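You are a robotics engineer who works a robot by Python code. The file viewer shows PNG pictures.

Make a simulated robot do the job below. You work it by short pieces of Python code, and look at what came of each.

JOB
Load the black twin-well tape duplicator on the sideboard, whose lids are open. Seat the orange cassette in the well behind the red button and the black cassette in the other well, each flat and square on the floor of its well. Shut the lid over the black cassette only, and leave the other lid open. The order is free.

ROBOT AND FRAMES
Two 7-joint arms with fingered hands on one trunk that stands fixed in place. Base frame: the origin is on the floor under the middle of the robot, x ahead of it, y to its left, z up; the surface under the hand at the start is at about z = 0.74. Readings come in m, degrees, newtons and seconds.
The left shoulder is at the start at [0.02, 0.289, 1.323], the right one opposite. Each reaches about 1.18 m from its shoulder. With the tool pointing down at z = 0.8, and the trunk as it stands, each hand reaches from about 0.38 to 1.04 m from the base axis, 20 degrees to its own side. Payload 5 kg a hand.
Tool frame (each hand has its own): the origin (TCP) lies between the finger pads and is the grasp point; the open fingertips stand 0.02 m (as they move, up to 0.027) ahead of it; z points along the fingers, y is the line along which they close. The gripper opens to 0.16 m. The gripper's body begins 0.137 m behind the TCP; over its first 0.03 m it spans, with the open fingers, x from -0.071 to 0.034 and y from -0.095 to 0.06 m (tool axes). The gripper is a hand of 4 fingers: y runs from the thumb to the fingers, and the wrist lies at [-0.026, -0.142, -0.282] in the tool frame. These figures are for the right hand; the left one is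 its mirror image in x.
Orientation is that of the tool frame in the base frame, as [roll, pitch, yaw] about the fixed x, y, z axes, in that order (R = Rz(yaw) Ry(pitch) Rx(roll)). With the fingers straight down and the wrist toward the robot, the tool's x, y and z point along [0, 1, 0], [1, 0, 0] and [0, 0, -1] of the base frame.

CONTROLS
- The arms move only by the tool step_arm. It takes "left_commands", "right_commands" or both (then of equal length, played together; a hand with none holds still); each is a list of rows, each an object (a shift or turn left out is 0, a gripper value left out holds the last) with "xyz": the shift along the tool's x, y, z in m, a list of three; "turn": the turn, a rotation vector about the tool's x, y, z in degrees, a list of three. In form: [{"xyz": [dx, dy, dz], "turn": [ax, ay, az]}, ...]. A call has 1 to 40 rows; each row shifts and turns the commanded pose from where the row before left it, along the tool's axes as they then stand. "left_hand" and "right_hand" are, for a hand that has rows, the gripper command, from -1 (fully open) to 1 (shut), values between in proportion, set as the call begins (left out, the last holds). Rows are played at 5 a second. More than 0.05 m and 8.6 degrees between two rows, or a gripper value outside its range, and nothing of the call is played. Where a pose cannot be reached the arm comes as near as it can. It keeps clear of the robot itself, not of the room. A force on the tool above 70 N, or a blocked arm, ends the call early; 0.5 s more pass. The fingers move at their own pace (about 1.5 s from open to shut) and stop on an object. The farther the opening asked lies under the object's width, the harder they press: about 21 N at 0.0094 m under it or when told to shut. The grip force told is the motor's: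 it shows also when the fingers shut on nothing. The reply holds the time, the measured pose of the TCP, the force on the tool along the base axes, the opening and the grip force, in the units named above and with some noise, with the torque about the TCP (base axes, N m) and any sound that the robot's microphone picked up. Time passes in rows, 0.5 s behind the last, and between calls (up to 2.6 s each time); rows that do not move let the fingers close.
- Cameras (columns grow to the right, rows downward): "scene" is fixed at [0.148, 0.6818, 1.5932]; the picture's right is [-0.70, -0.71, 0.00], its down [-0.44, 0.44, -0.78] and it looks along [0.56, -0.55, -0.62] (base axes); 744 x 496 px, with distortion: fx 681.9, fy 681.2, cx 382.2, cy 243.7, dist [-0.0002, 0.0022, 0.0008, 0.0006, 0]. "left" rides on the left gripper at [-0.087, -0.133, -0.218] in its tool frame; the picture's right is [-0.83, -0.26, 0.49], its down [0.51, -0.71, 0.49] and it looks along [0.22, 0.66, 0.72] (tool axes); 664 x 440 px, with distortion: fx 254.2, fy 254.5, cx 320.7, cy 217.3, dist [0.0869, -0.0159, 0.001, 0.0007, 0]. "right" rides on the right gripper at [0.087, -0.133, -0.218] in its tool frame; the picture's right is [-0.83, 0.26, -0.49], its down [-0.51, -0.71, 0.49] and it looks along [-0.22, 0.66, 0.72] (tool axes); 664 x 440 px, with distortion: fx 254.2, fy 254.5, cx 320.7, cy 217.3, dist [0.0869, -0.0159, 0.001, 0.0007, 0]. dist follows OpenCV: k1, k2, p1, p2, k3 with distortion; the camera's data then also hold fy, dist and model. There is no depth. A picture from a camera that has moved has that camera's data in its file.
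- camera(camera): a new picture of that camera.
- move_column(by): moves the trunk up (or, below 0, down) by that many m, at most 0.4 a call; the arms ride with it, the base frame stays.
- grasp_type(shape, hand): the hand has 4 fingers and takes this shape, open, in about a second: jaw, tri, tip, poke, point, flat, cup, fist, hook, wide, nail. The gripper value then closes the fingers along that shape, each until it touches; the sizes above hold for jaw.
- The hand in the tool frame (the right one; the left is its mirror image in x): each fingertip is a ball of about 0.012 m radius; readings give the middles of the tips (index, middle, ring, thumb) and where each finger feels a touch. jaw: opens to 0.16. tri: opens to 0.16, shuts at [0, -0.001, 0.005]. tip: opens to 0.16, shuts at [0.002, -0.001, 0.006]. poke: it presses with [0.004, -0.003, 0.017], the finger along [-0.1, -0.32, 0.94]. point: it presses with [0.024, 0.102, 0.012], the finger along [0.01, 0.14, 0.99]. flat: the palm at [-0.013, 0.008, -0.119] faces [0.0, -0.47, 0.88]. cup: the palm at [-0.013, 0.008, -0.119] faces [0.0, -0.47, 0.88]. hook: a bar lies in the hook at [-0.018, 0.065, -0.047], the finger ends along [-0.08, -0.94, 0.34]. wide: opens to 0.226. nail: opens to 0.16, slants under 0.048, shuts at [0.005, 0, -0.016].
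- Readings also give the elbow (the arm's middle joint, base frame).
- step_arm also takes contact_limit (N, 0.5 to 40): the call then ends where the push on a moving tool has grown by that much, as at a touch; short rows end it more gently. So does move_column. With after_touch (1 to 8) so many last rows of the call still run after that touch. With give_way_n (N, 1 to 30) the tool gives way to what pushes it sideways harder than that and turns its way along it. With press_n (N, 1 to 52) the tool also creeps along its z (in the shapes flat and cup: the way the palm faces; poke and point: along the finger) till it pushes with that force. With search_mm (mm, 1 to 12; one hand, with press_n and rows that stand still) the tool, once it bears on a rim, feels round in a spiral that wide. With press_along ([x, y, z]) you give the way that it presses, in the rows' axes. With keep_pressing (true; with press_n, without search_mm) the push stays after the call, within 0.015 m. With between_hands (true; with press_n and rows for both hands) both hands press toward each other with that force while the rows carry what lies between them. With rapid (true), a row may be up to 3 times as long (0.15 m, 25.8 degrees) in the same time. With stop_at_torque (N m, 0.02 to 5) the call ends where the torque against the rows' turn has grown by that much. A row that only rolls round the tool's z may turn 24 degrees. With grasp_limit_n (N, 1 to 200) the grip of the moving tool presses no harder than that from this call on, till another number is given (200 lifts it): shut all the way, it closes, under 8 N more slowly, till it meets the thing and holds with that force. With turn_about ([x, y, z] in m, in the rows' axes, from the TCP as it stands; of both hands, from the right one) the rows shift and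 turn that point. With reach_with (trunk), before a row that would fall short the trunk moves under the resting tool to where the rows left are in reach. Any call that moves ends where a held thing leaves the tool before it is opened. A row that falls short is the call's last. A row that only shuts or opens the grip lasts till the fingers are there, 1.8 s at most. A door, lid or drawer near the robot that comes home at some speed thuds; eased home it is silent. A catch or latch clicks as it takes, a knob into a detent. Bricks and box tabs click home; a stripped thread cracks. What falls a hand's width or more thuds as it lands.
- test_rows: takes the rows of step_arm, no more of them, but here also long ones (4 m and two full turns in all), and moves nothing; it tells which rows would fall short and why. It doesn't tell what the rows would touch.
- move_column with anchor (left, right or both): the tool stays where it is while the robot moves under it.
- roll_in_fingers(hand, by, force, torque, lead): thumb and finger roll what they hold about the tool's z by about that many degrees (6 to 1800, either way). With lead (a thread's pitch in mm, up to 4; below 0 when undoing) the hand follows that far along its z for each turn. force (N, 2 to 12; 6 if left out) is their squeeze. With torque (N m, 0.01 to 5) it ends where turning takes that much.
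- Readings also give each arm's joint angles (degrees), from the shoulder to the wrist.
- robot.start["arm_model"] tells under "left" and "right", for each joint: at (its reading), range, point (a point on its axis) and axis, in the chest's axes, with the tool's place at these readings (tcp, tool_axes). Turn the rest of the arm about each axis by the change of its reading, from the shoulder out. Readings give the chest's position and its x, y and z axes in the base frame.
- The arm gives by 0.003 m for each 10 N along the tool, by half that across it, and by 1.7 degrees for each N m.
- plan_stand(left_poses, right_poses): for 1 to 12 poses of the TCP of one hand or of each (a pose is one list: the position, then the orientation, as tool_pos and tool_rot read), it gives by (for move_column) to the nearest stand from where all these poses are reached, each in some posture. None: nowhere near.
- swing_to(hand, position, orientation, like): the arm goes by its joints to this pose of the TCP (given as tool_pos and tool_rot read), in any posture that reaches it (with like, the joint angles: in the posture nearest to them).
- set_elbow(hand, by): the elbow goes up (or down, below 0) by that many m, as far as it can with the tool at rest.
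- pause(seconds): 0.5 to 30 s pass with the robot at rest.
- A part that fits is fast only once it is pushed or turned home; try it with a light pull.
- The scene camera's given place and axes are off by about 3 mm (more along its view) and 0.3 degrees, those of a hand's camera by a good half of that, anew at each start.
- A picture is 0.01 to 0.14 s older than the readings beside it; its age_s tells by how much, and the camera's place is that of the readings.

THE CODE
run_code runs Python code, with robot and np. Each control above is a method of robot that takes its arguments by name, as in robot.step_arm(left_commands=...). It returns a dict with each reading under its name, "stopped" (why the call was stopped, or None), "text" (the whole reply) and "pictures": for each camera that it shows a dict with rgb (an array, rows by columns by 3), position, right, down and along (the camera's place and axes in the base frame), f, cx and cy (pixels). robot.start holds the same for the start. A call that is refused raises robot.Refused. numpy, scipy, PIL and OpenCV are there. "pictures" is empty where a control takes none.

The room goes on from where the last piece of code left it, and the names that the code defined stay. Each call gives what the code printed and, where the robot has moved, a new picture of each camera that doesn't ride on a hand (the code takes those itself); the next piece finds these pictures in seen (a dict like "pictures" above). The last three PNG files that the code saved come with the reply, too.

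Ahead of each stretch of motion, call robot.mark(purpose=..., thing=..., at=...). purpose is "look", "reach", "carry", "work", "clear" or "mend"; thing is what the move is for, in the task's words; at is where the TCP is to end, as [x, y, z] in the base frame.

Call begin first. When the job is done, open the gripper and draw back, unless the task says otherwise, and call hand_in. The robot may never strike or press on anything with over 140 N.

Request:
begin()

```text
The code runs in /workdir/runs/start0.
time_s: 0.0
left_tool_pos: [0.5523, 0.6224, 1.1677]
left_tool_rot: [-180.0, 0.1, 90.0]
left_contact_force: [0.4, 0.5, 0.5]
left_torque: [-0.03, 0.02, 0.01]
left_opening: 0.1597
left_gripper_force: 0.0
left_shape: jaw
left_fingertips: [[-0.0113, 0.0914, 0.0049], [0.0185, 0.0915, 0.006], [0.0478, 0.093, 0.0001], [0.0003, -0.0931, 0.0025]]
left_joint angles: [144.2, -0.7, -57.2, 112.6, -94.9, 54.0, 74.6]
left_elbow: [0.2964, 0.3135, 1.6756]
right_tool_pos: [0.7659, -0.0579, 1.119]
right_tool_rot: [-179.8, 0.0, 90.0]
right_contact_force: [0.0, 0.0, -0.2]
right_torque: [0.02, -0.03, -0.01]
right_opening: 0.1594
right_gripper_force: 0.0
right_shape: jaw
right_fingertips: [[0.0105, 0.0912, 0.0043], [-0.0188, 0.0921, 0.0059], [-0.0479, 0.0927, 0.0003], [-0.0004, -0.0934, 0.0031]]
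right_joint angles: [131.5, 12.0, 42.1, 95.4, 90.2, 42.7, -98.5]
right_elbow: [0.3682, -0.3598, 1.5985]
trunk travel left (down, up): [-0.325, 0.365]
chest position: [0.0094, 0.0027, 1.3269]
chest axes: [[1.0, -0.0002, -0.0075], [0.0002, 1.0, -0.0022], [0.0075, 0.0022, 1.0]]
at 0 s; pictures: scene
```

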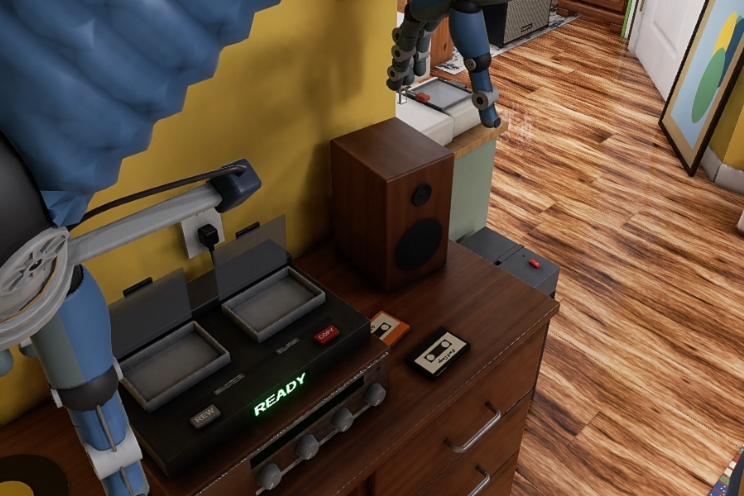

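```python
from PIL import Image
import cv2
print(robot.start.keys())
P={}
for c in ['scene','left','right']:
    r=robot.camera(camera=c)
    p=r['pictures'][c]; P[c]=p
    print(c,{k:v for k,v in p.items() if k!='rgb'})
    Image.fromarray(p['rgb']).resize((p['rgb'].shape[1]*2,p['rgb'].shape[0]*2),Image.LANCZOS).save(f'{c}0.png')
print(robot.start['arm_model'])
```

```text
dict_keys(['stopped', 'text', 'time_s', 'left_tool_pos', 'left_tool_rot', 'left_contact_force', 'left_torque', 'left_opening', 'left_gripper_force', 'left_shape', 'left_fingertips', 'left_joint angles', 'left_elbow', 'right_tool_pos', 'right_tool_rot', 'right_contact_force', 'right_torque', 'right_opening', 'right_gripper_force', 'right_shape', 'right_fingertips', 'right_joint angles', 'right_elbow', 'trunk travel left (down, up)', 'chest position', 'chest axes', 'pictures', 'arm_model'])
scene {'position': array([0.148 , 0.6818, 1.5932]), 'right': array([-0.7025, -0.7116,  0.    ]), 'down': array([-0.4428,  0.4372, -0.7828]), 'along': array([ 0.5571, -0.5499, -0.6223]), 'f': 681.9, 'cx': 382.2, 'cy': 243.7, 'fy': 681.2, 'dist': array([-0.0002,  0.0022,  0.0008,  0.0006,  0.    ]), 'model': 'radial', 'age_s': 0.072}
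left {'position': array([0.4187, 0.5343, 1.3854]), 'right': array([-0.26  , -0.8345, -0.4857]), 'down': array([-0.7093,  0.5065, -0.4904]), 'along': array([ 0.6552,  0.2169, -0.7236]), 'f': 254.2, 'cx': 320.7, 'cy': 217.3, 'fy': 254.5, 'dist': array([ 0.0869, -0.0159,  0.001 ,  0.0007,  0.    ]), 'model': 'radial', 'age_s': 0.036}
right {'position': array([0.6319, 0.0284, 1.3393]), 'right': array([ 0.2584, -0.8338,  0.488 ]), 'down': array([-0.7106, -0.5062, -0.4887]), 'along': array([ 0.6545, -0.2205, -0.7233]), 'f': 254.2, 'cx': 320.7, 'cy': 217.3, 'fy': 254.5, 'dist': array([ 0.0869, -0.0159,  0.001 ,  0.0007,  0.    ]), 'model': 'radial', 'age_s': 0.031}
{'left': {'at': [144.22, -0.73, -57.18, 112.64, -94.87, 54.01, 74.58], 'range': [[-66.0, 170.0], [-23.0, 147.0], [-147.0, 147.0], [2.0, 144.0], [-164.0, 164.0], [-115.0, 115.0], [-172.0, 172.0]], 'point': [[0.0101, 0.2054, -0.0035], [0.0101, 0.2862, -0.0034], [0.0877, 0.2843, 0.1061], [0.2843, 0.3089, 0.3509], [0.334, 0.4229, 0.2945], [0.3876, 0.6423, 0.1278], [0.4213, 0.6424, 0.0844]], 'axis': [[0.0, -1.0, -0.0022], [-0.8157, -0.0013, 0.5785], [-0.5785, 0.0145, -0.8156], [-0.6815, 0.5409, 0.493], [-0.191, -0.7817, 0.5936], [-0.7617, -0.2634, -0.592], [-0.6132, -0.002, 0.7899]], 'slides': [False, False, False, False, False, False, False], 'tcp': [0.534, 0.6167, -0.1521], 'tool_axes': [[0.0008, 1.0, 0.0032], [0.9999, -0.0009, 0.0143], [0.0143, 0.0032, -0.9999]]}, 'right': {'at': [131.51, 11.97, 42.07, 95.37, 90.23, 42.73, -98.48], 'range': [[-66.0, 170.0], [-23.0, 147.0], [-147.0, 147.0], [2.0, 144.0], [-164.0, 164.0], [-115.0, 115.0], [-172.0, 172.0]], 'point': [[0.0101, -0.2111, -0.0044], [0.0101, -0.2919, -0.0046], [0.1077, -0.3199, 0.0831], [0.3562, -0.3626, 0.2717], [0.4531, -0.2787, 0.2245], [0.6016, -0.0898, 0.0794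], [0.6353, -0.0896, 0.0359]], 'axis': [[0.0, -1.0, -0.0022], [0.6684, 0.0016, -0.7438], [0.7276, -0.2089, 0.6534], [-0.3333, 0.7248, 0.6029], [0.5289, 0.6731, -0.5169], [-0.7818, 0.1495, -0.6053], [0.6125, 0.003, -0.7905]], 'slides': [False, False, False, False, False, False, False], 'tcp': [0.7478, -0.0623, -0.2005], 'tool_axes': [[-0.0001, 1.0, 0.0036], [0.9999, 0.0001, 0.0135], [0.0135, 0.0036, -0.9999]]}}
at 0 s; pictures: scene0.png, left0.png, right0.png
```

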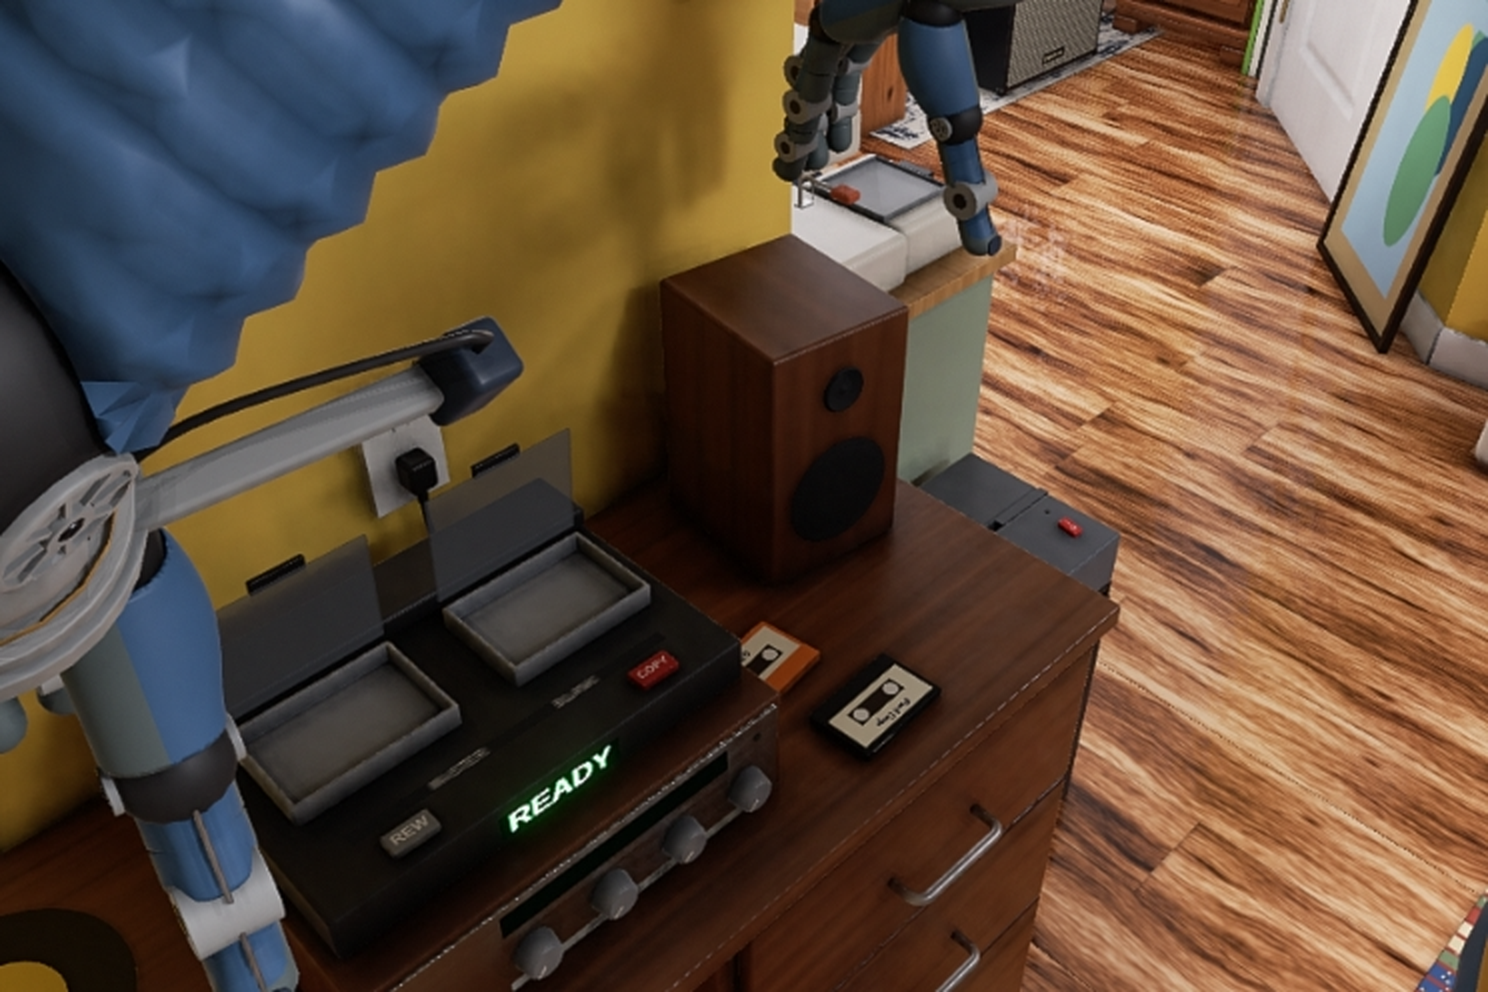

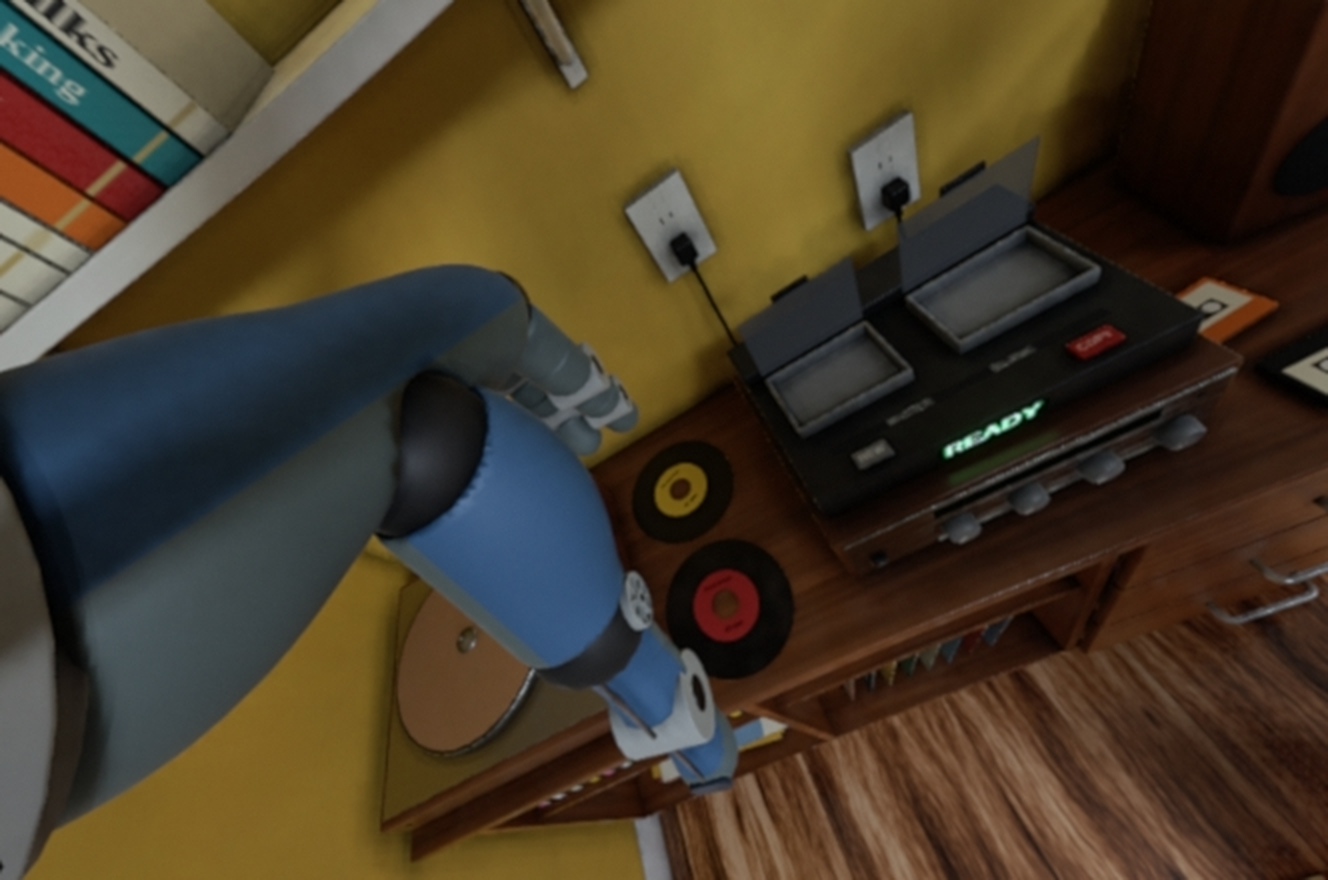

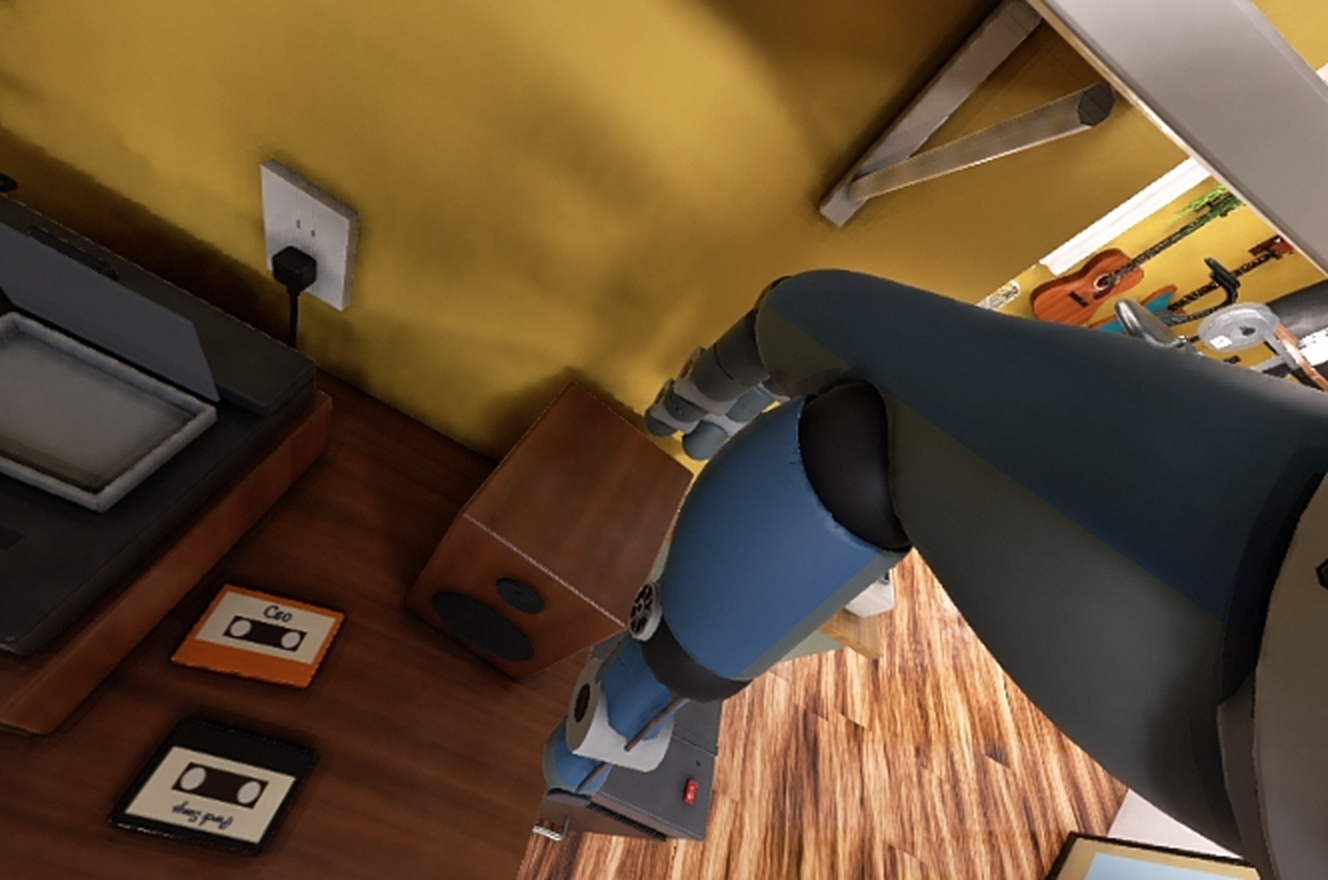

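```python
from PIL import ImageDraw
from scipy.spatial.transform import Rotation as Rot
def Kof(p): return np.array([[p['f'],0,p['cx']],[0,p['fy'],p['cy']],[0,0,1.]])
def Rof(p):
    R=np.array([p['right'],p['down'],p['along']],float).T
    U,S,Vt=np.linalg.svd(R); return U@Vt
def ray(p,uv):
    n=cv2.undistortPointsIter(np.array([[uv]],float),Kof(p),np.array(p['dist'],float),None,None,(3,100,1e-10))[0,0]
    d=Rof(p)@np.array([n[0],n[1],1.]); return np.array(p['position'],float),d/np.linalg.norm(d)
def onz(p,uv,z):
    o,d=ray(p,uv); return o+d*(z-o[2])/d[2]
def proj(p,X):
    X=np.atleast_2d(np.array(X,float)); Xc=(X-p['position'])@Rof(p)
    return cv2.projectPoints(Xc,np.zeros(3),np.zeros(3),Kof(p),np.array(p['dist'],float))[0][:,0]
def tri(*obs):
    A=np.zeros((3,3));b=np.zeros(3);rs=[]
    for p,uv in obs:
        o,d=ray(p,uv);M=np.eye(3)-np.outer(d,d);A+=M;b+=M@o;rs.append((o,M))
    X=np.linalg.solve(A,b);return X,[round(float(np.linalg.norm(M@(X-o))),4) for o,M in rs]
def crop(p,x0,y0,x1,y1,name,s=8,gamma=0.7,pts=None,lines=None,grid=10):
    im=p['rgb'][y0:y1,x0:x1].astype(float)/255
    im=(255*im**gamma).astype(np.uint8)
    I=Image.fromarray(im).resize(((x1-x0)*s,(y1-y0)*s),Image.BICUBIC); D=ImageDraw.Draw(I)
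    f=lambda u,v:((u-x0+.5)*s,(v-y0+.5)*s)
    if grid:
        for u in range((x0//grid+1)*grid,x1,grid):
            a=f(u,y0)[0];D.line([(a,0),(a,8)],fill='yellow');D.text((a+2,8),str(u),fill='yellow')
        for v in range((y0//grid+1)*grid,y1,grid):
            a=f(x0,v)[1];D.line([(0,a),(8,a)],fill='yellow');D.text((10,a-5),str(v),fill='yellow')
    if pts is not None:
        for u,v in pts:
            a,b=f(u,v);D.ellipse([a-2,b-2,a+2,b+2],fill='red')
    if lines is not None:
        for L in lines:
            D.line([f(*q) for q in L],fill='lime',width=1)
    I.save(name)
np.set_printoptions(precision=4,suppress=True)
crop(P['scene'],200,200,350,360,'a.png',s=8)
crop(P['scene'],350,290,490,400,'b.png',s=8)
crop(P['right'],40,280,190,440,'c.png',s=8)
```

```text
at 0 s; pictures: a.png, b.png, c.png
```

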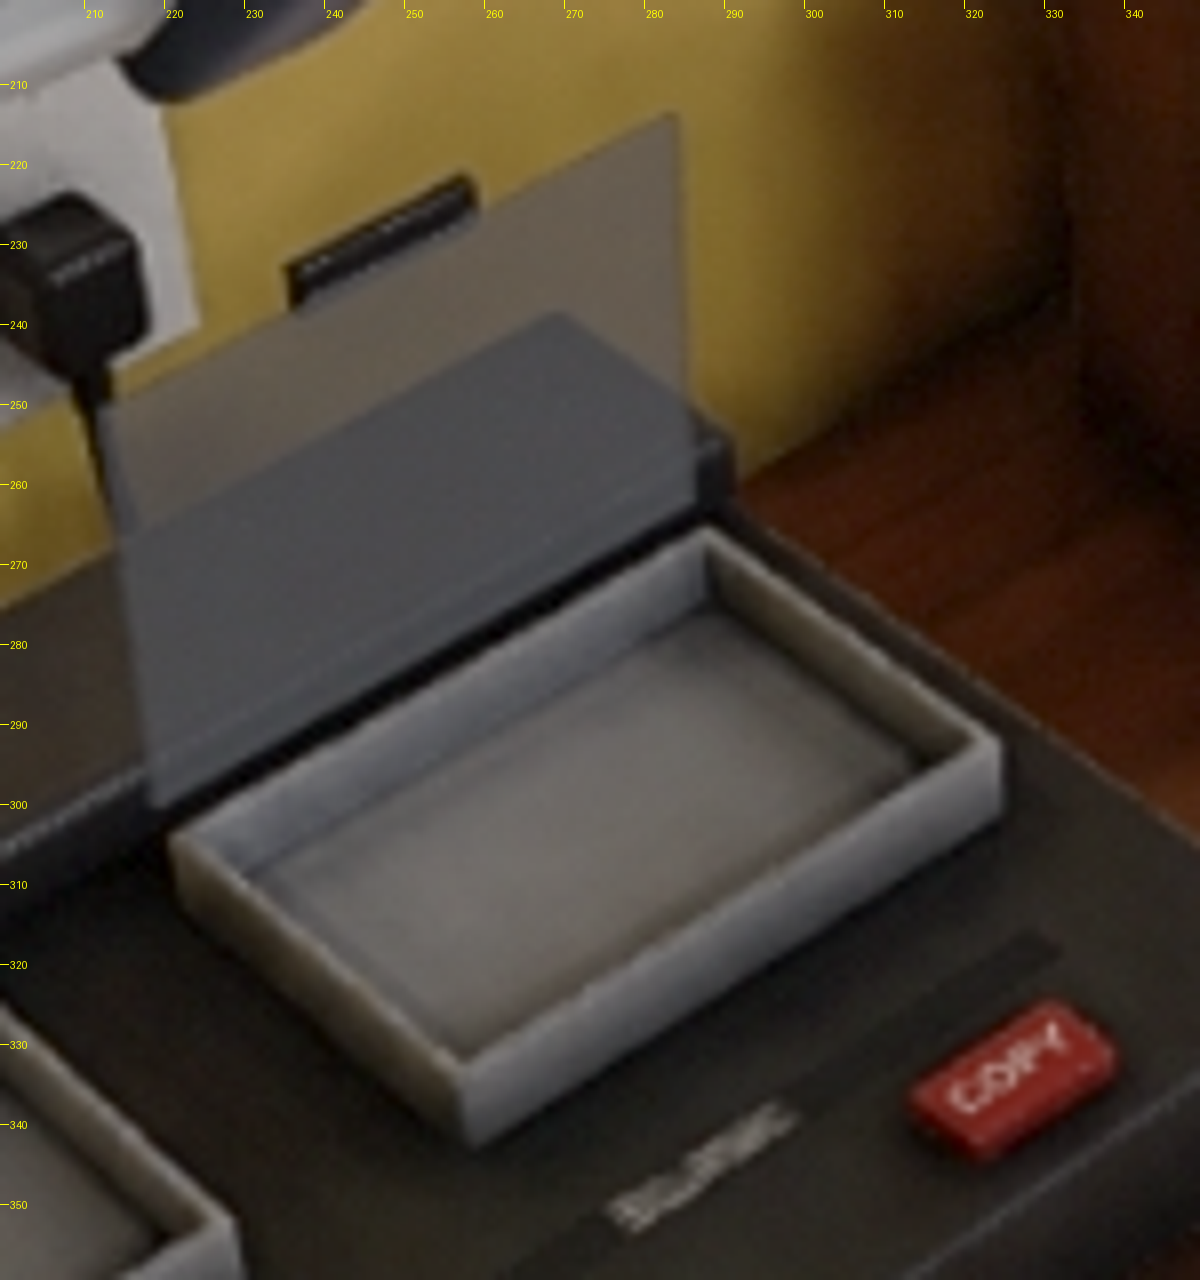

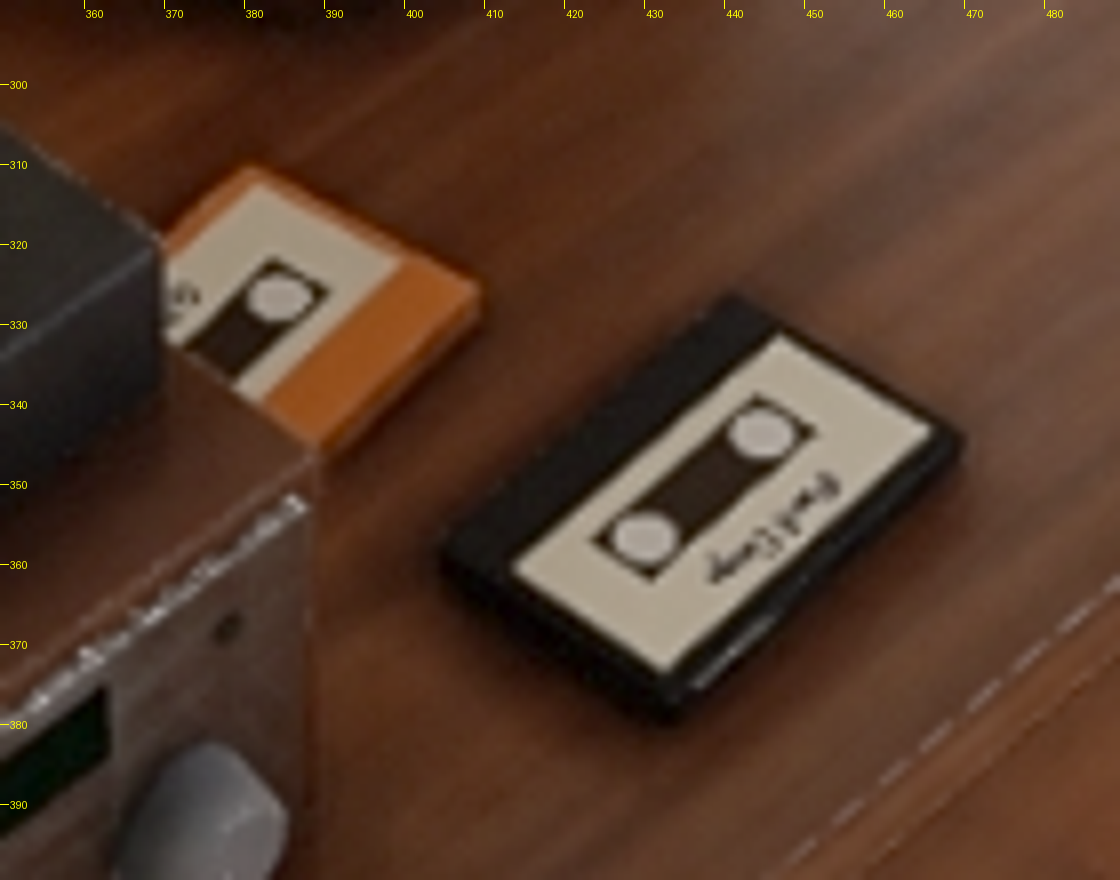

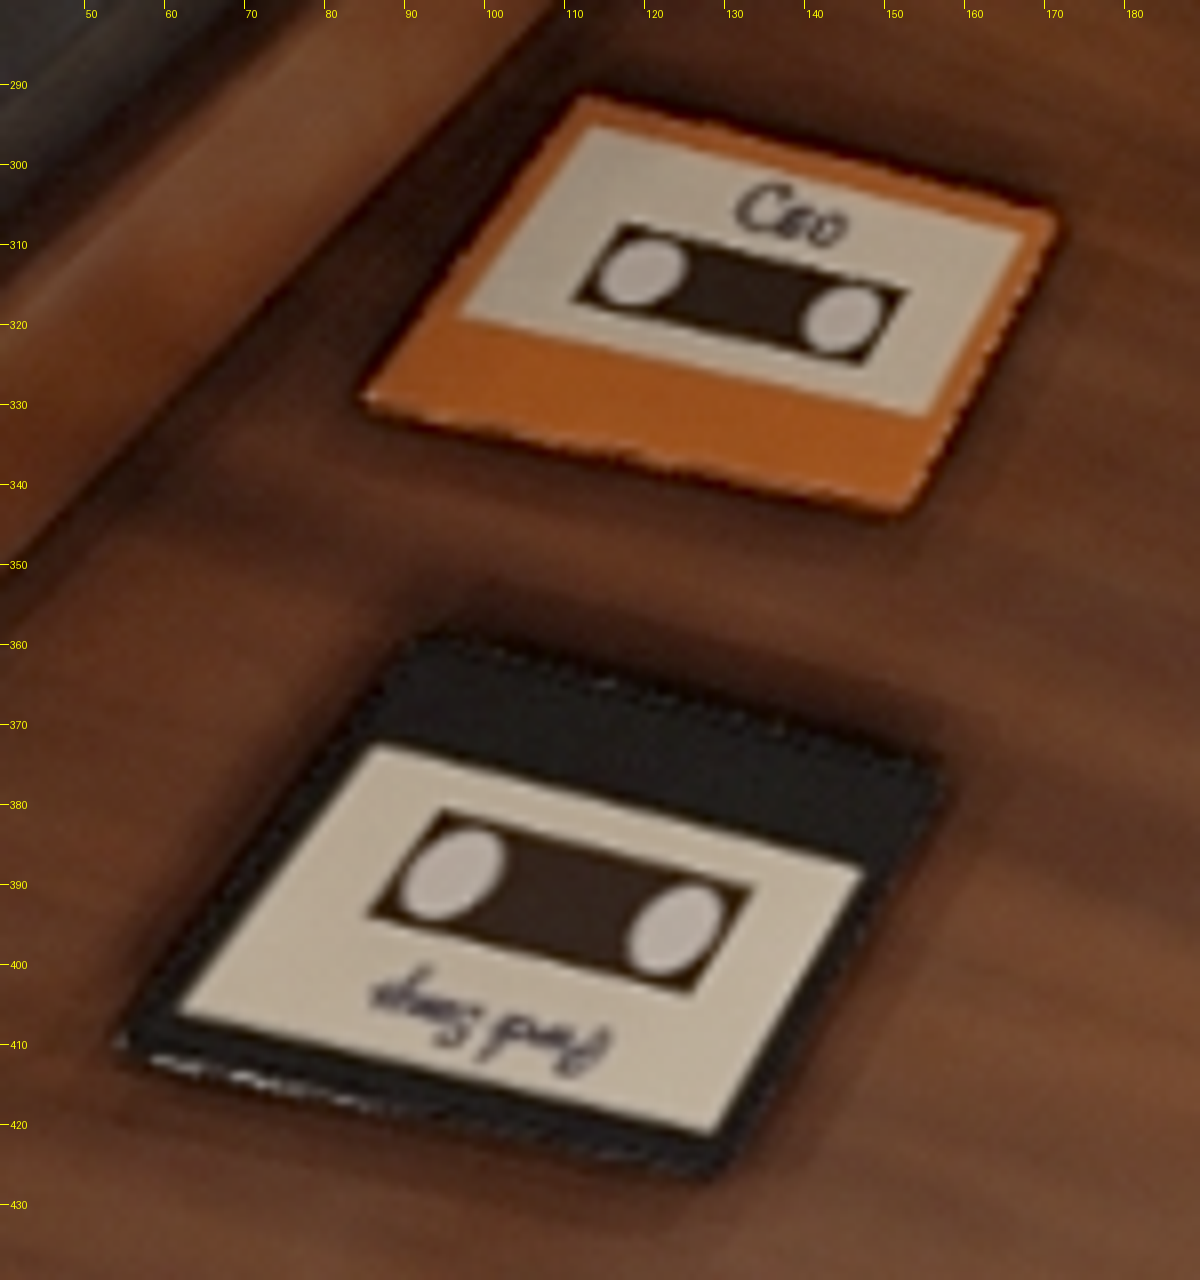

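```python
crop(P['scene'],90,260,240,440,'a.png',s=8)
crop(P['left'],360,60,570,250,'b.png',s=7,gamma=0.55)
crop(P['right'],0,85,170,280,'c.png',s=7)
```

```text
at 0 s; pictures: a.png, b.png, c.png
```

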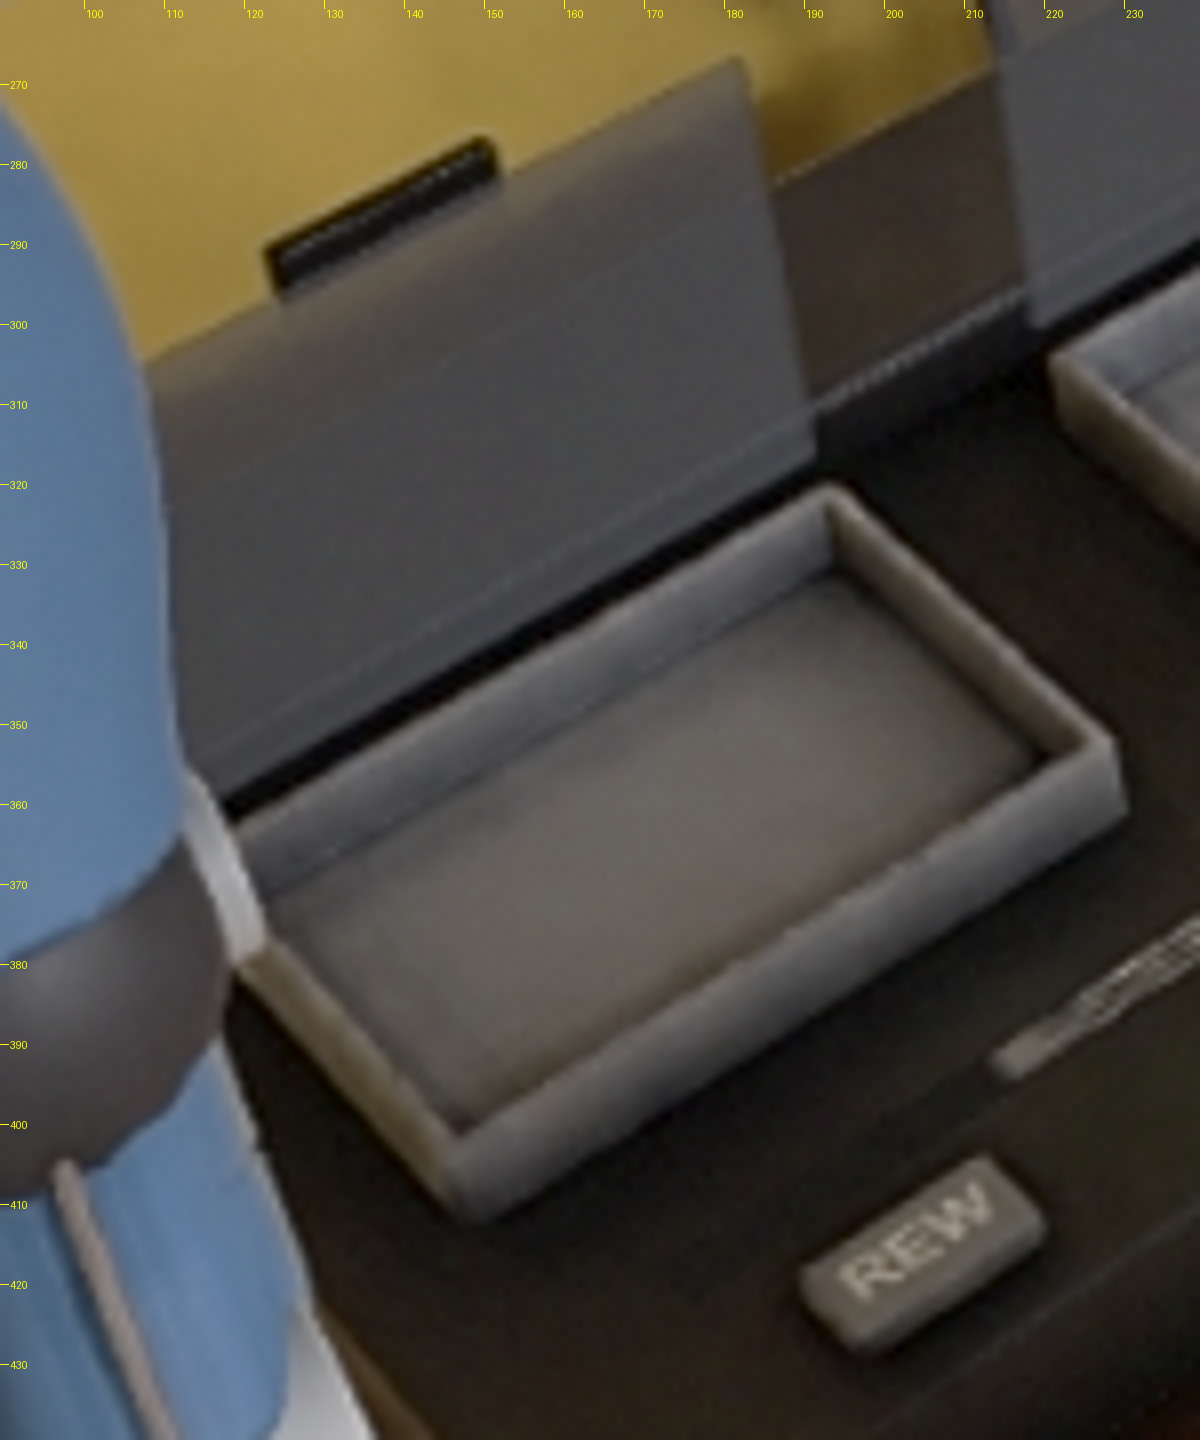

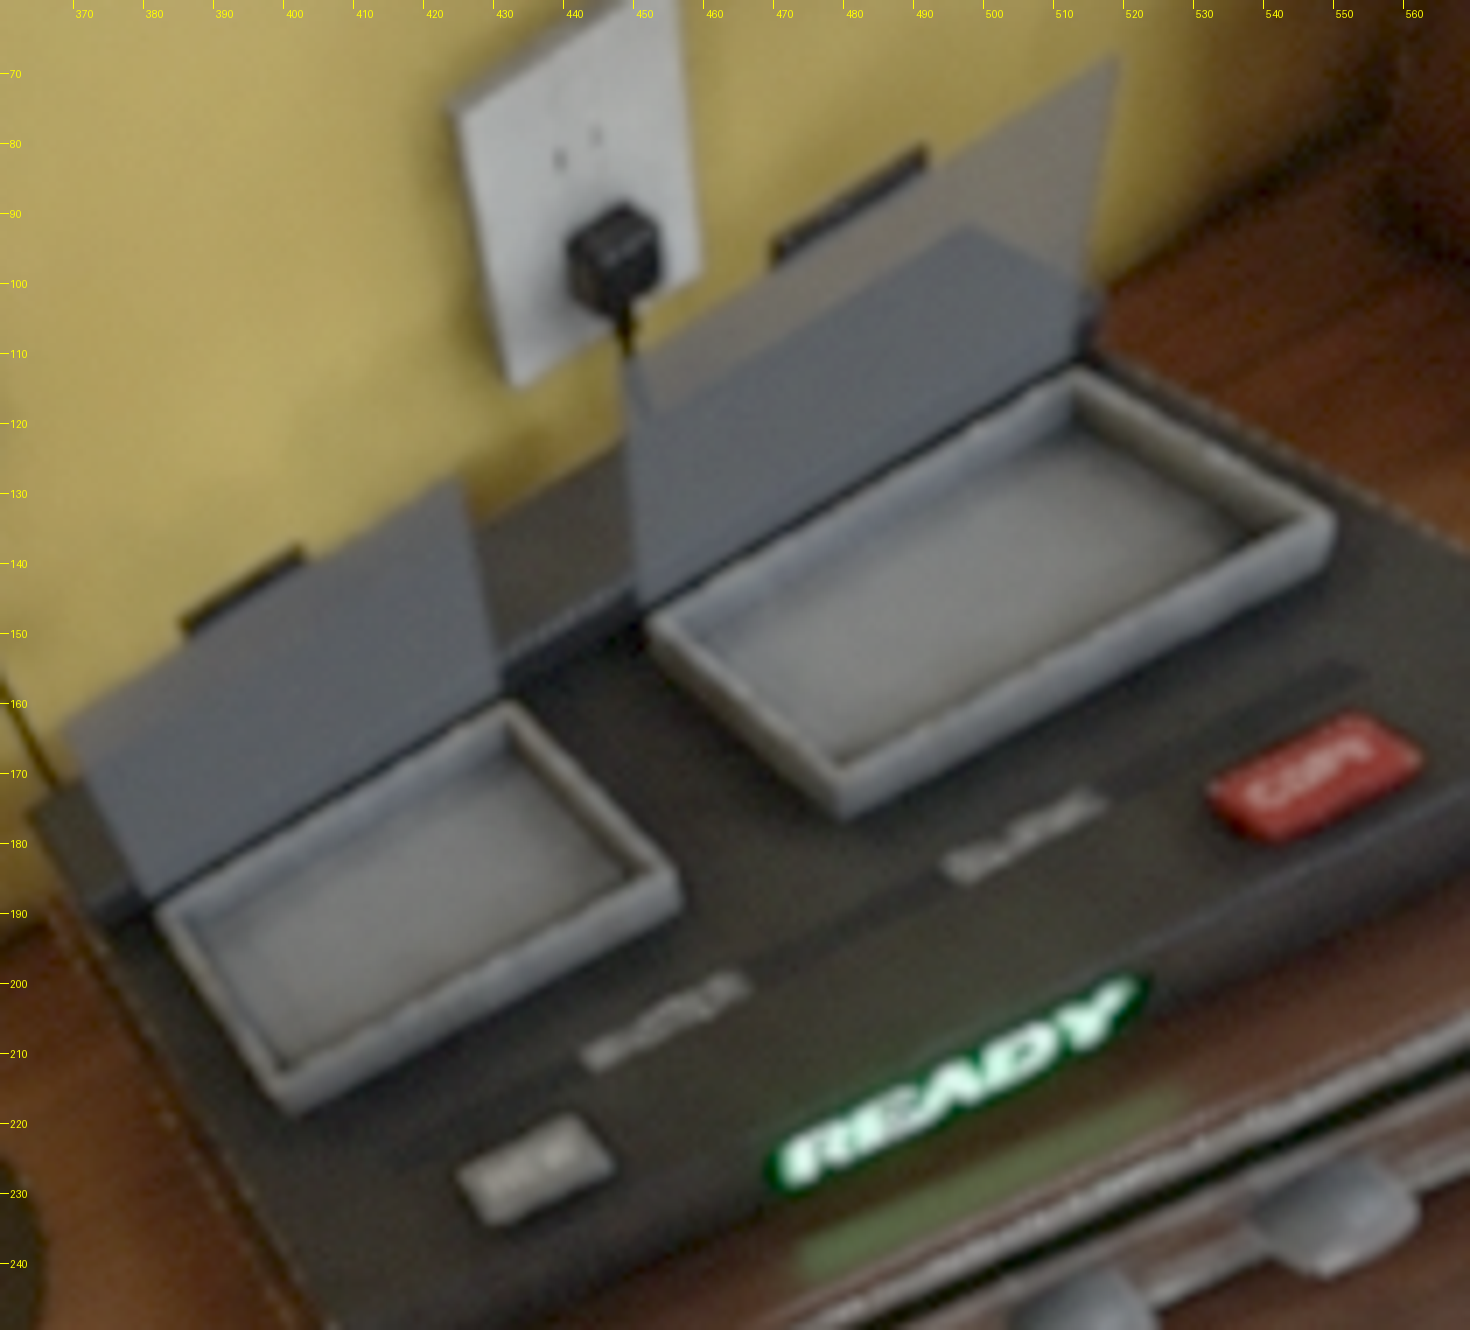

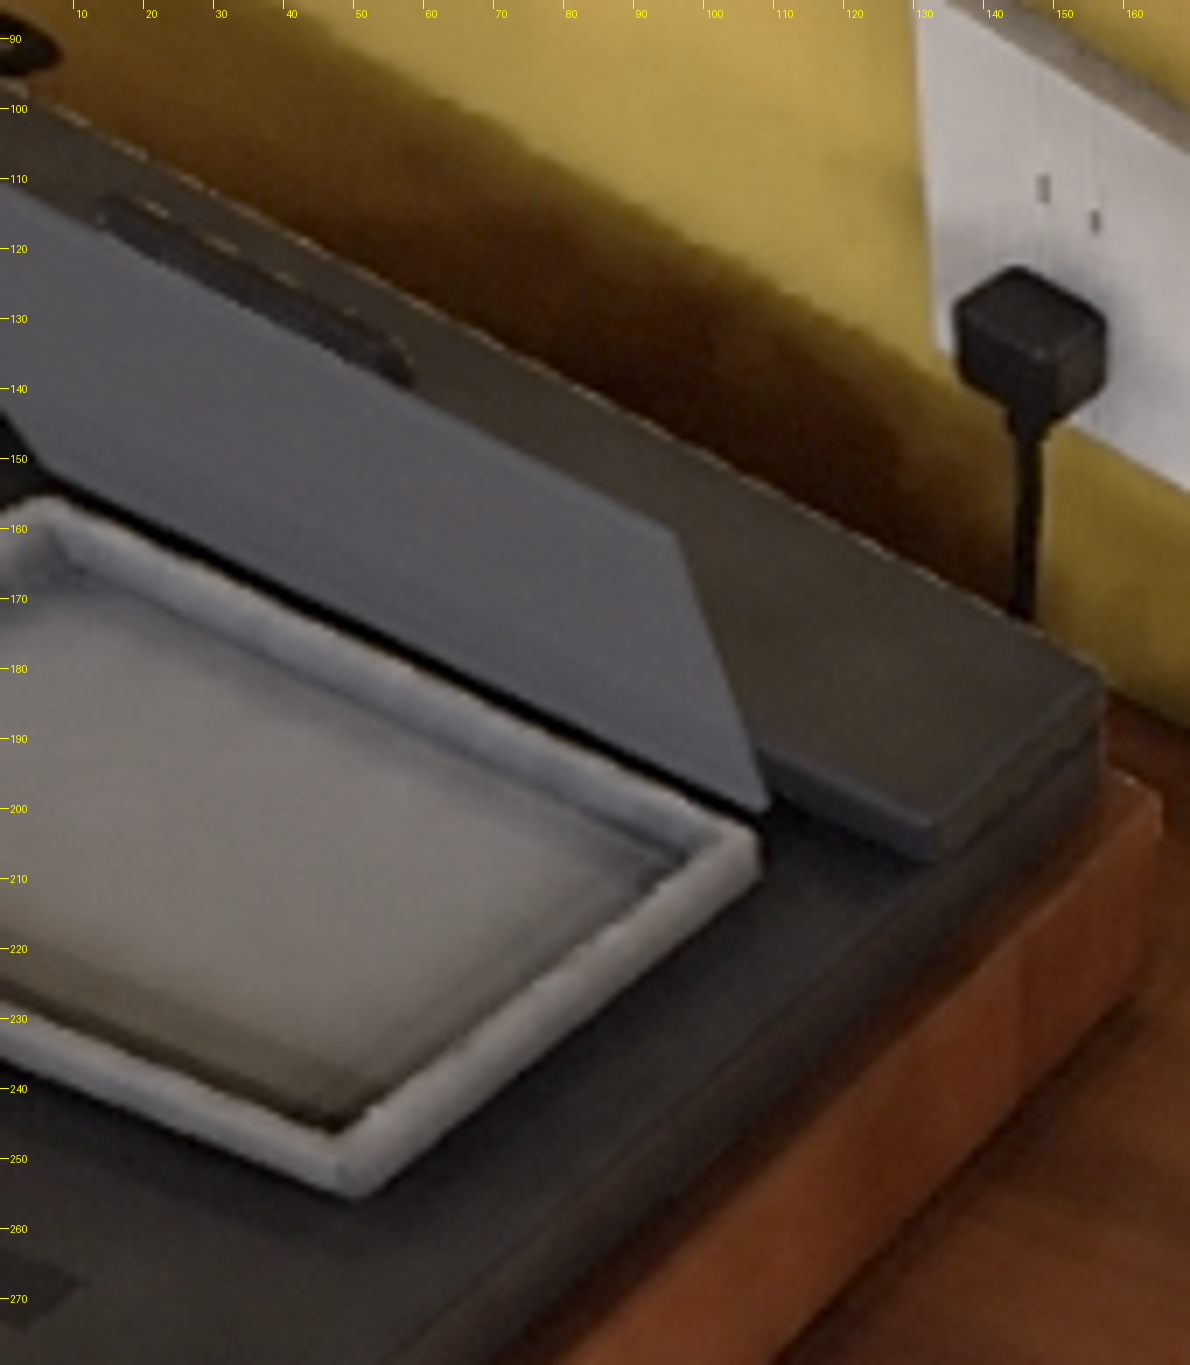

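```python
def cp(x0,y0,s): return lambda a,b:(a/s-.5+x0,b/s-.5+y0)
S,L,Rr=P['scene'],P['left'],P['right']
s1=cp(200,200,8); s2=cp(350,290,8); r1=cp(40,280,8); s3=cp(90,260,8); l1=cp(360,60,7); r2=cp(0,85,7)
T={}
def t(n,*o):
    X,e=tri(*o);T[n]=X;print(n,X,e)
# black label corners
t('bl_far_left',(S,s2(511,571)),(Rr,r1(371,742)))
t('bl_far_right',(S,s2(781,333)),(Rr,r1(865,871)))
t('bl_near_right',(S,s2(935,431)),(Rr,r1(713,1135)))
t('bl_near_left',(S,s2(666,673)),(Rr,r1(176,1013)))
t('b_hubL',(S,s2(646,538)),(Rr,r1(452,874)))
t('b_hubR',(S,s2(762,432)),(Rr,r1(677,930)))
t('ol_far_right',(S,s2(260,183)),(Rr,r1(1024,234)))
t('ol_near_right',(S,s2(403,262)),(Rr,r1(926,417)))
t('o_hubR',(S,s2(279,297)),(Rr,r1(843,319)))
# right well: rim corners (centre of the rim)
t('Rw_BR',(S,s1(707,533)),(L,l1(1077,378)),(Rr,r2(742,835)))
t('Rw_FR',(S,s1(990,740)),(L,l1(1322,518)),(Rr,r2(345,1160)))
t('Rw_BL',(S,s1(182,843)),(L,l1(660,627)),(Rr,r2(48,508)))
t('Rw_FL',(S,s1(465,1072)),(L,l1(841,780)))
t('Lw_BR',(S,s3(830,490)),(L,l1(508,712)))
t('Lw_FR',(S,s3(1102,742)),(L,l1(668,872)))
t('Lw_FL',(S,s3(455,1150)),(L,l1(285,1082)))
t('Rlid_TR',(S,s1(678,112)),(L,l1(1120,53)),(Rr,r2(678,533)))
t('Rlid_BR',(S,s1(697,505)),(L,l1(1075,345)),(Rr,r2(770,812)))
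t('Rlid_BL',(S,s1(152,808)),(L,l1(641,607)),(Rr,r2(42,468)))
t('Llid_TR',(S,s3(742,56)),(L,l1(456,476)))
t('Llid_BR',(S,s3(817,463)),(L,l1(503,688)))
t('copy',(S,s1(1012,1068)),(L,l1(1313,768)))
t('rew',(S,s3(920,1242)),(L,l1(535,1162)))
t('Rfloor_BR',(S,s1(708,606)),(L,l1(1075,428)),(Rr,r2(700,862)))
```

```text
bl_far_left [0.6458 0.1167 0.7513] [0.0017, 0.0017]
bl_far_right [0.6504 0.0274 0.7526] [0.0021, 0.0021]
bl_near_right [0.6099 0.0251 0.7515] [0.0019, 0.0019]
bl_near_left [0.6056 0.1139 0.751 ] [0.0019, 0.0019]
b_hubL [0.6322 0.0907 0.7518] [0.0018, 0.0018]
b_hubR [0.6345 0.0515 0.7521] [0.0023, 0.0023]
ol_far_right [0.7623 0.0739 0.751 ] [0.0015, 0.0015]
ol_near_right [0.7231 0.0685 0.7506] [0.0019, 0.0019]
o_hubR [0.7343 0.0952 0.7507] [0.002, 0.002]
Rw_BR [0.8237 0.2187 0.9063] [0.0018, 0.0012, 0.0007]
Rw_FR [0.7399 0.2183 0.9059] [0.0021, 0.0006, 0.0021]
Rw_BL [0.8235 0.3402 0.9051] [0.0017, 0.0011, 0.0006]
Rw_FL [0.7315 0.3447 0.9182] [0.0, 0.0]
Lw_BR [0.8156 0.3923 0.9161] [0.0011, 0.0011]
Lw_FR [0.7376 0.3903 0.9111] [0.0008, 0.0008]
Lw_FL [0.7455 0.5081 0.9008] [0.0011, 0.0011]
Rlid_TR [0.8214 0.2169 1.008 ] [0.0011, 0.0012, 0.0001]
Rlid_BR [0.8286 0.2165 0.9114] [0.0016, 0.0013, 0.0007]
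Rlid_BL [0.8277 0.3425 0.9124] [0.0019, 0.0006, 0.0013]
Llid_TR [0.813  0.3908 1.0159] [0.001, 0.001]
Llid_BR [0.8391 0.3834 0.8999] [0.001, 0.001]
copy [0.6801 0.2669 0.9007] [0.0003, 0.0003]
rew [0.6862 0.4632 0.8921] [0.0007, 0.0007]
Rfloor_BR [0.818 0.224 0.895] [0.0016, 0.0022, 0.0006]
at 0 s; pictures: none, as the robot has not moved
```

```python
crop(S,320,100,570,420,'a.png',s=4,grid=20)
crop(Rr,0,170,360,440,'b.png',s=4,grid=20,gamma=0.55)
crop(L,400,0,664,320,'c.png',s=4,grid=20,gamma=0.5)
```

```text
at 0 s; pictures: a.png, b.png, c.png
```

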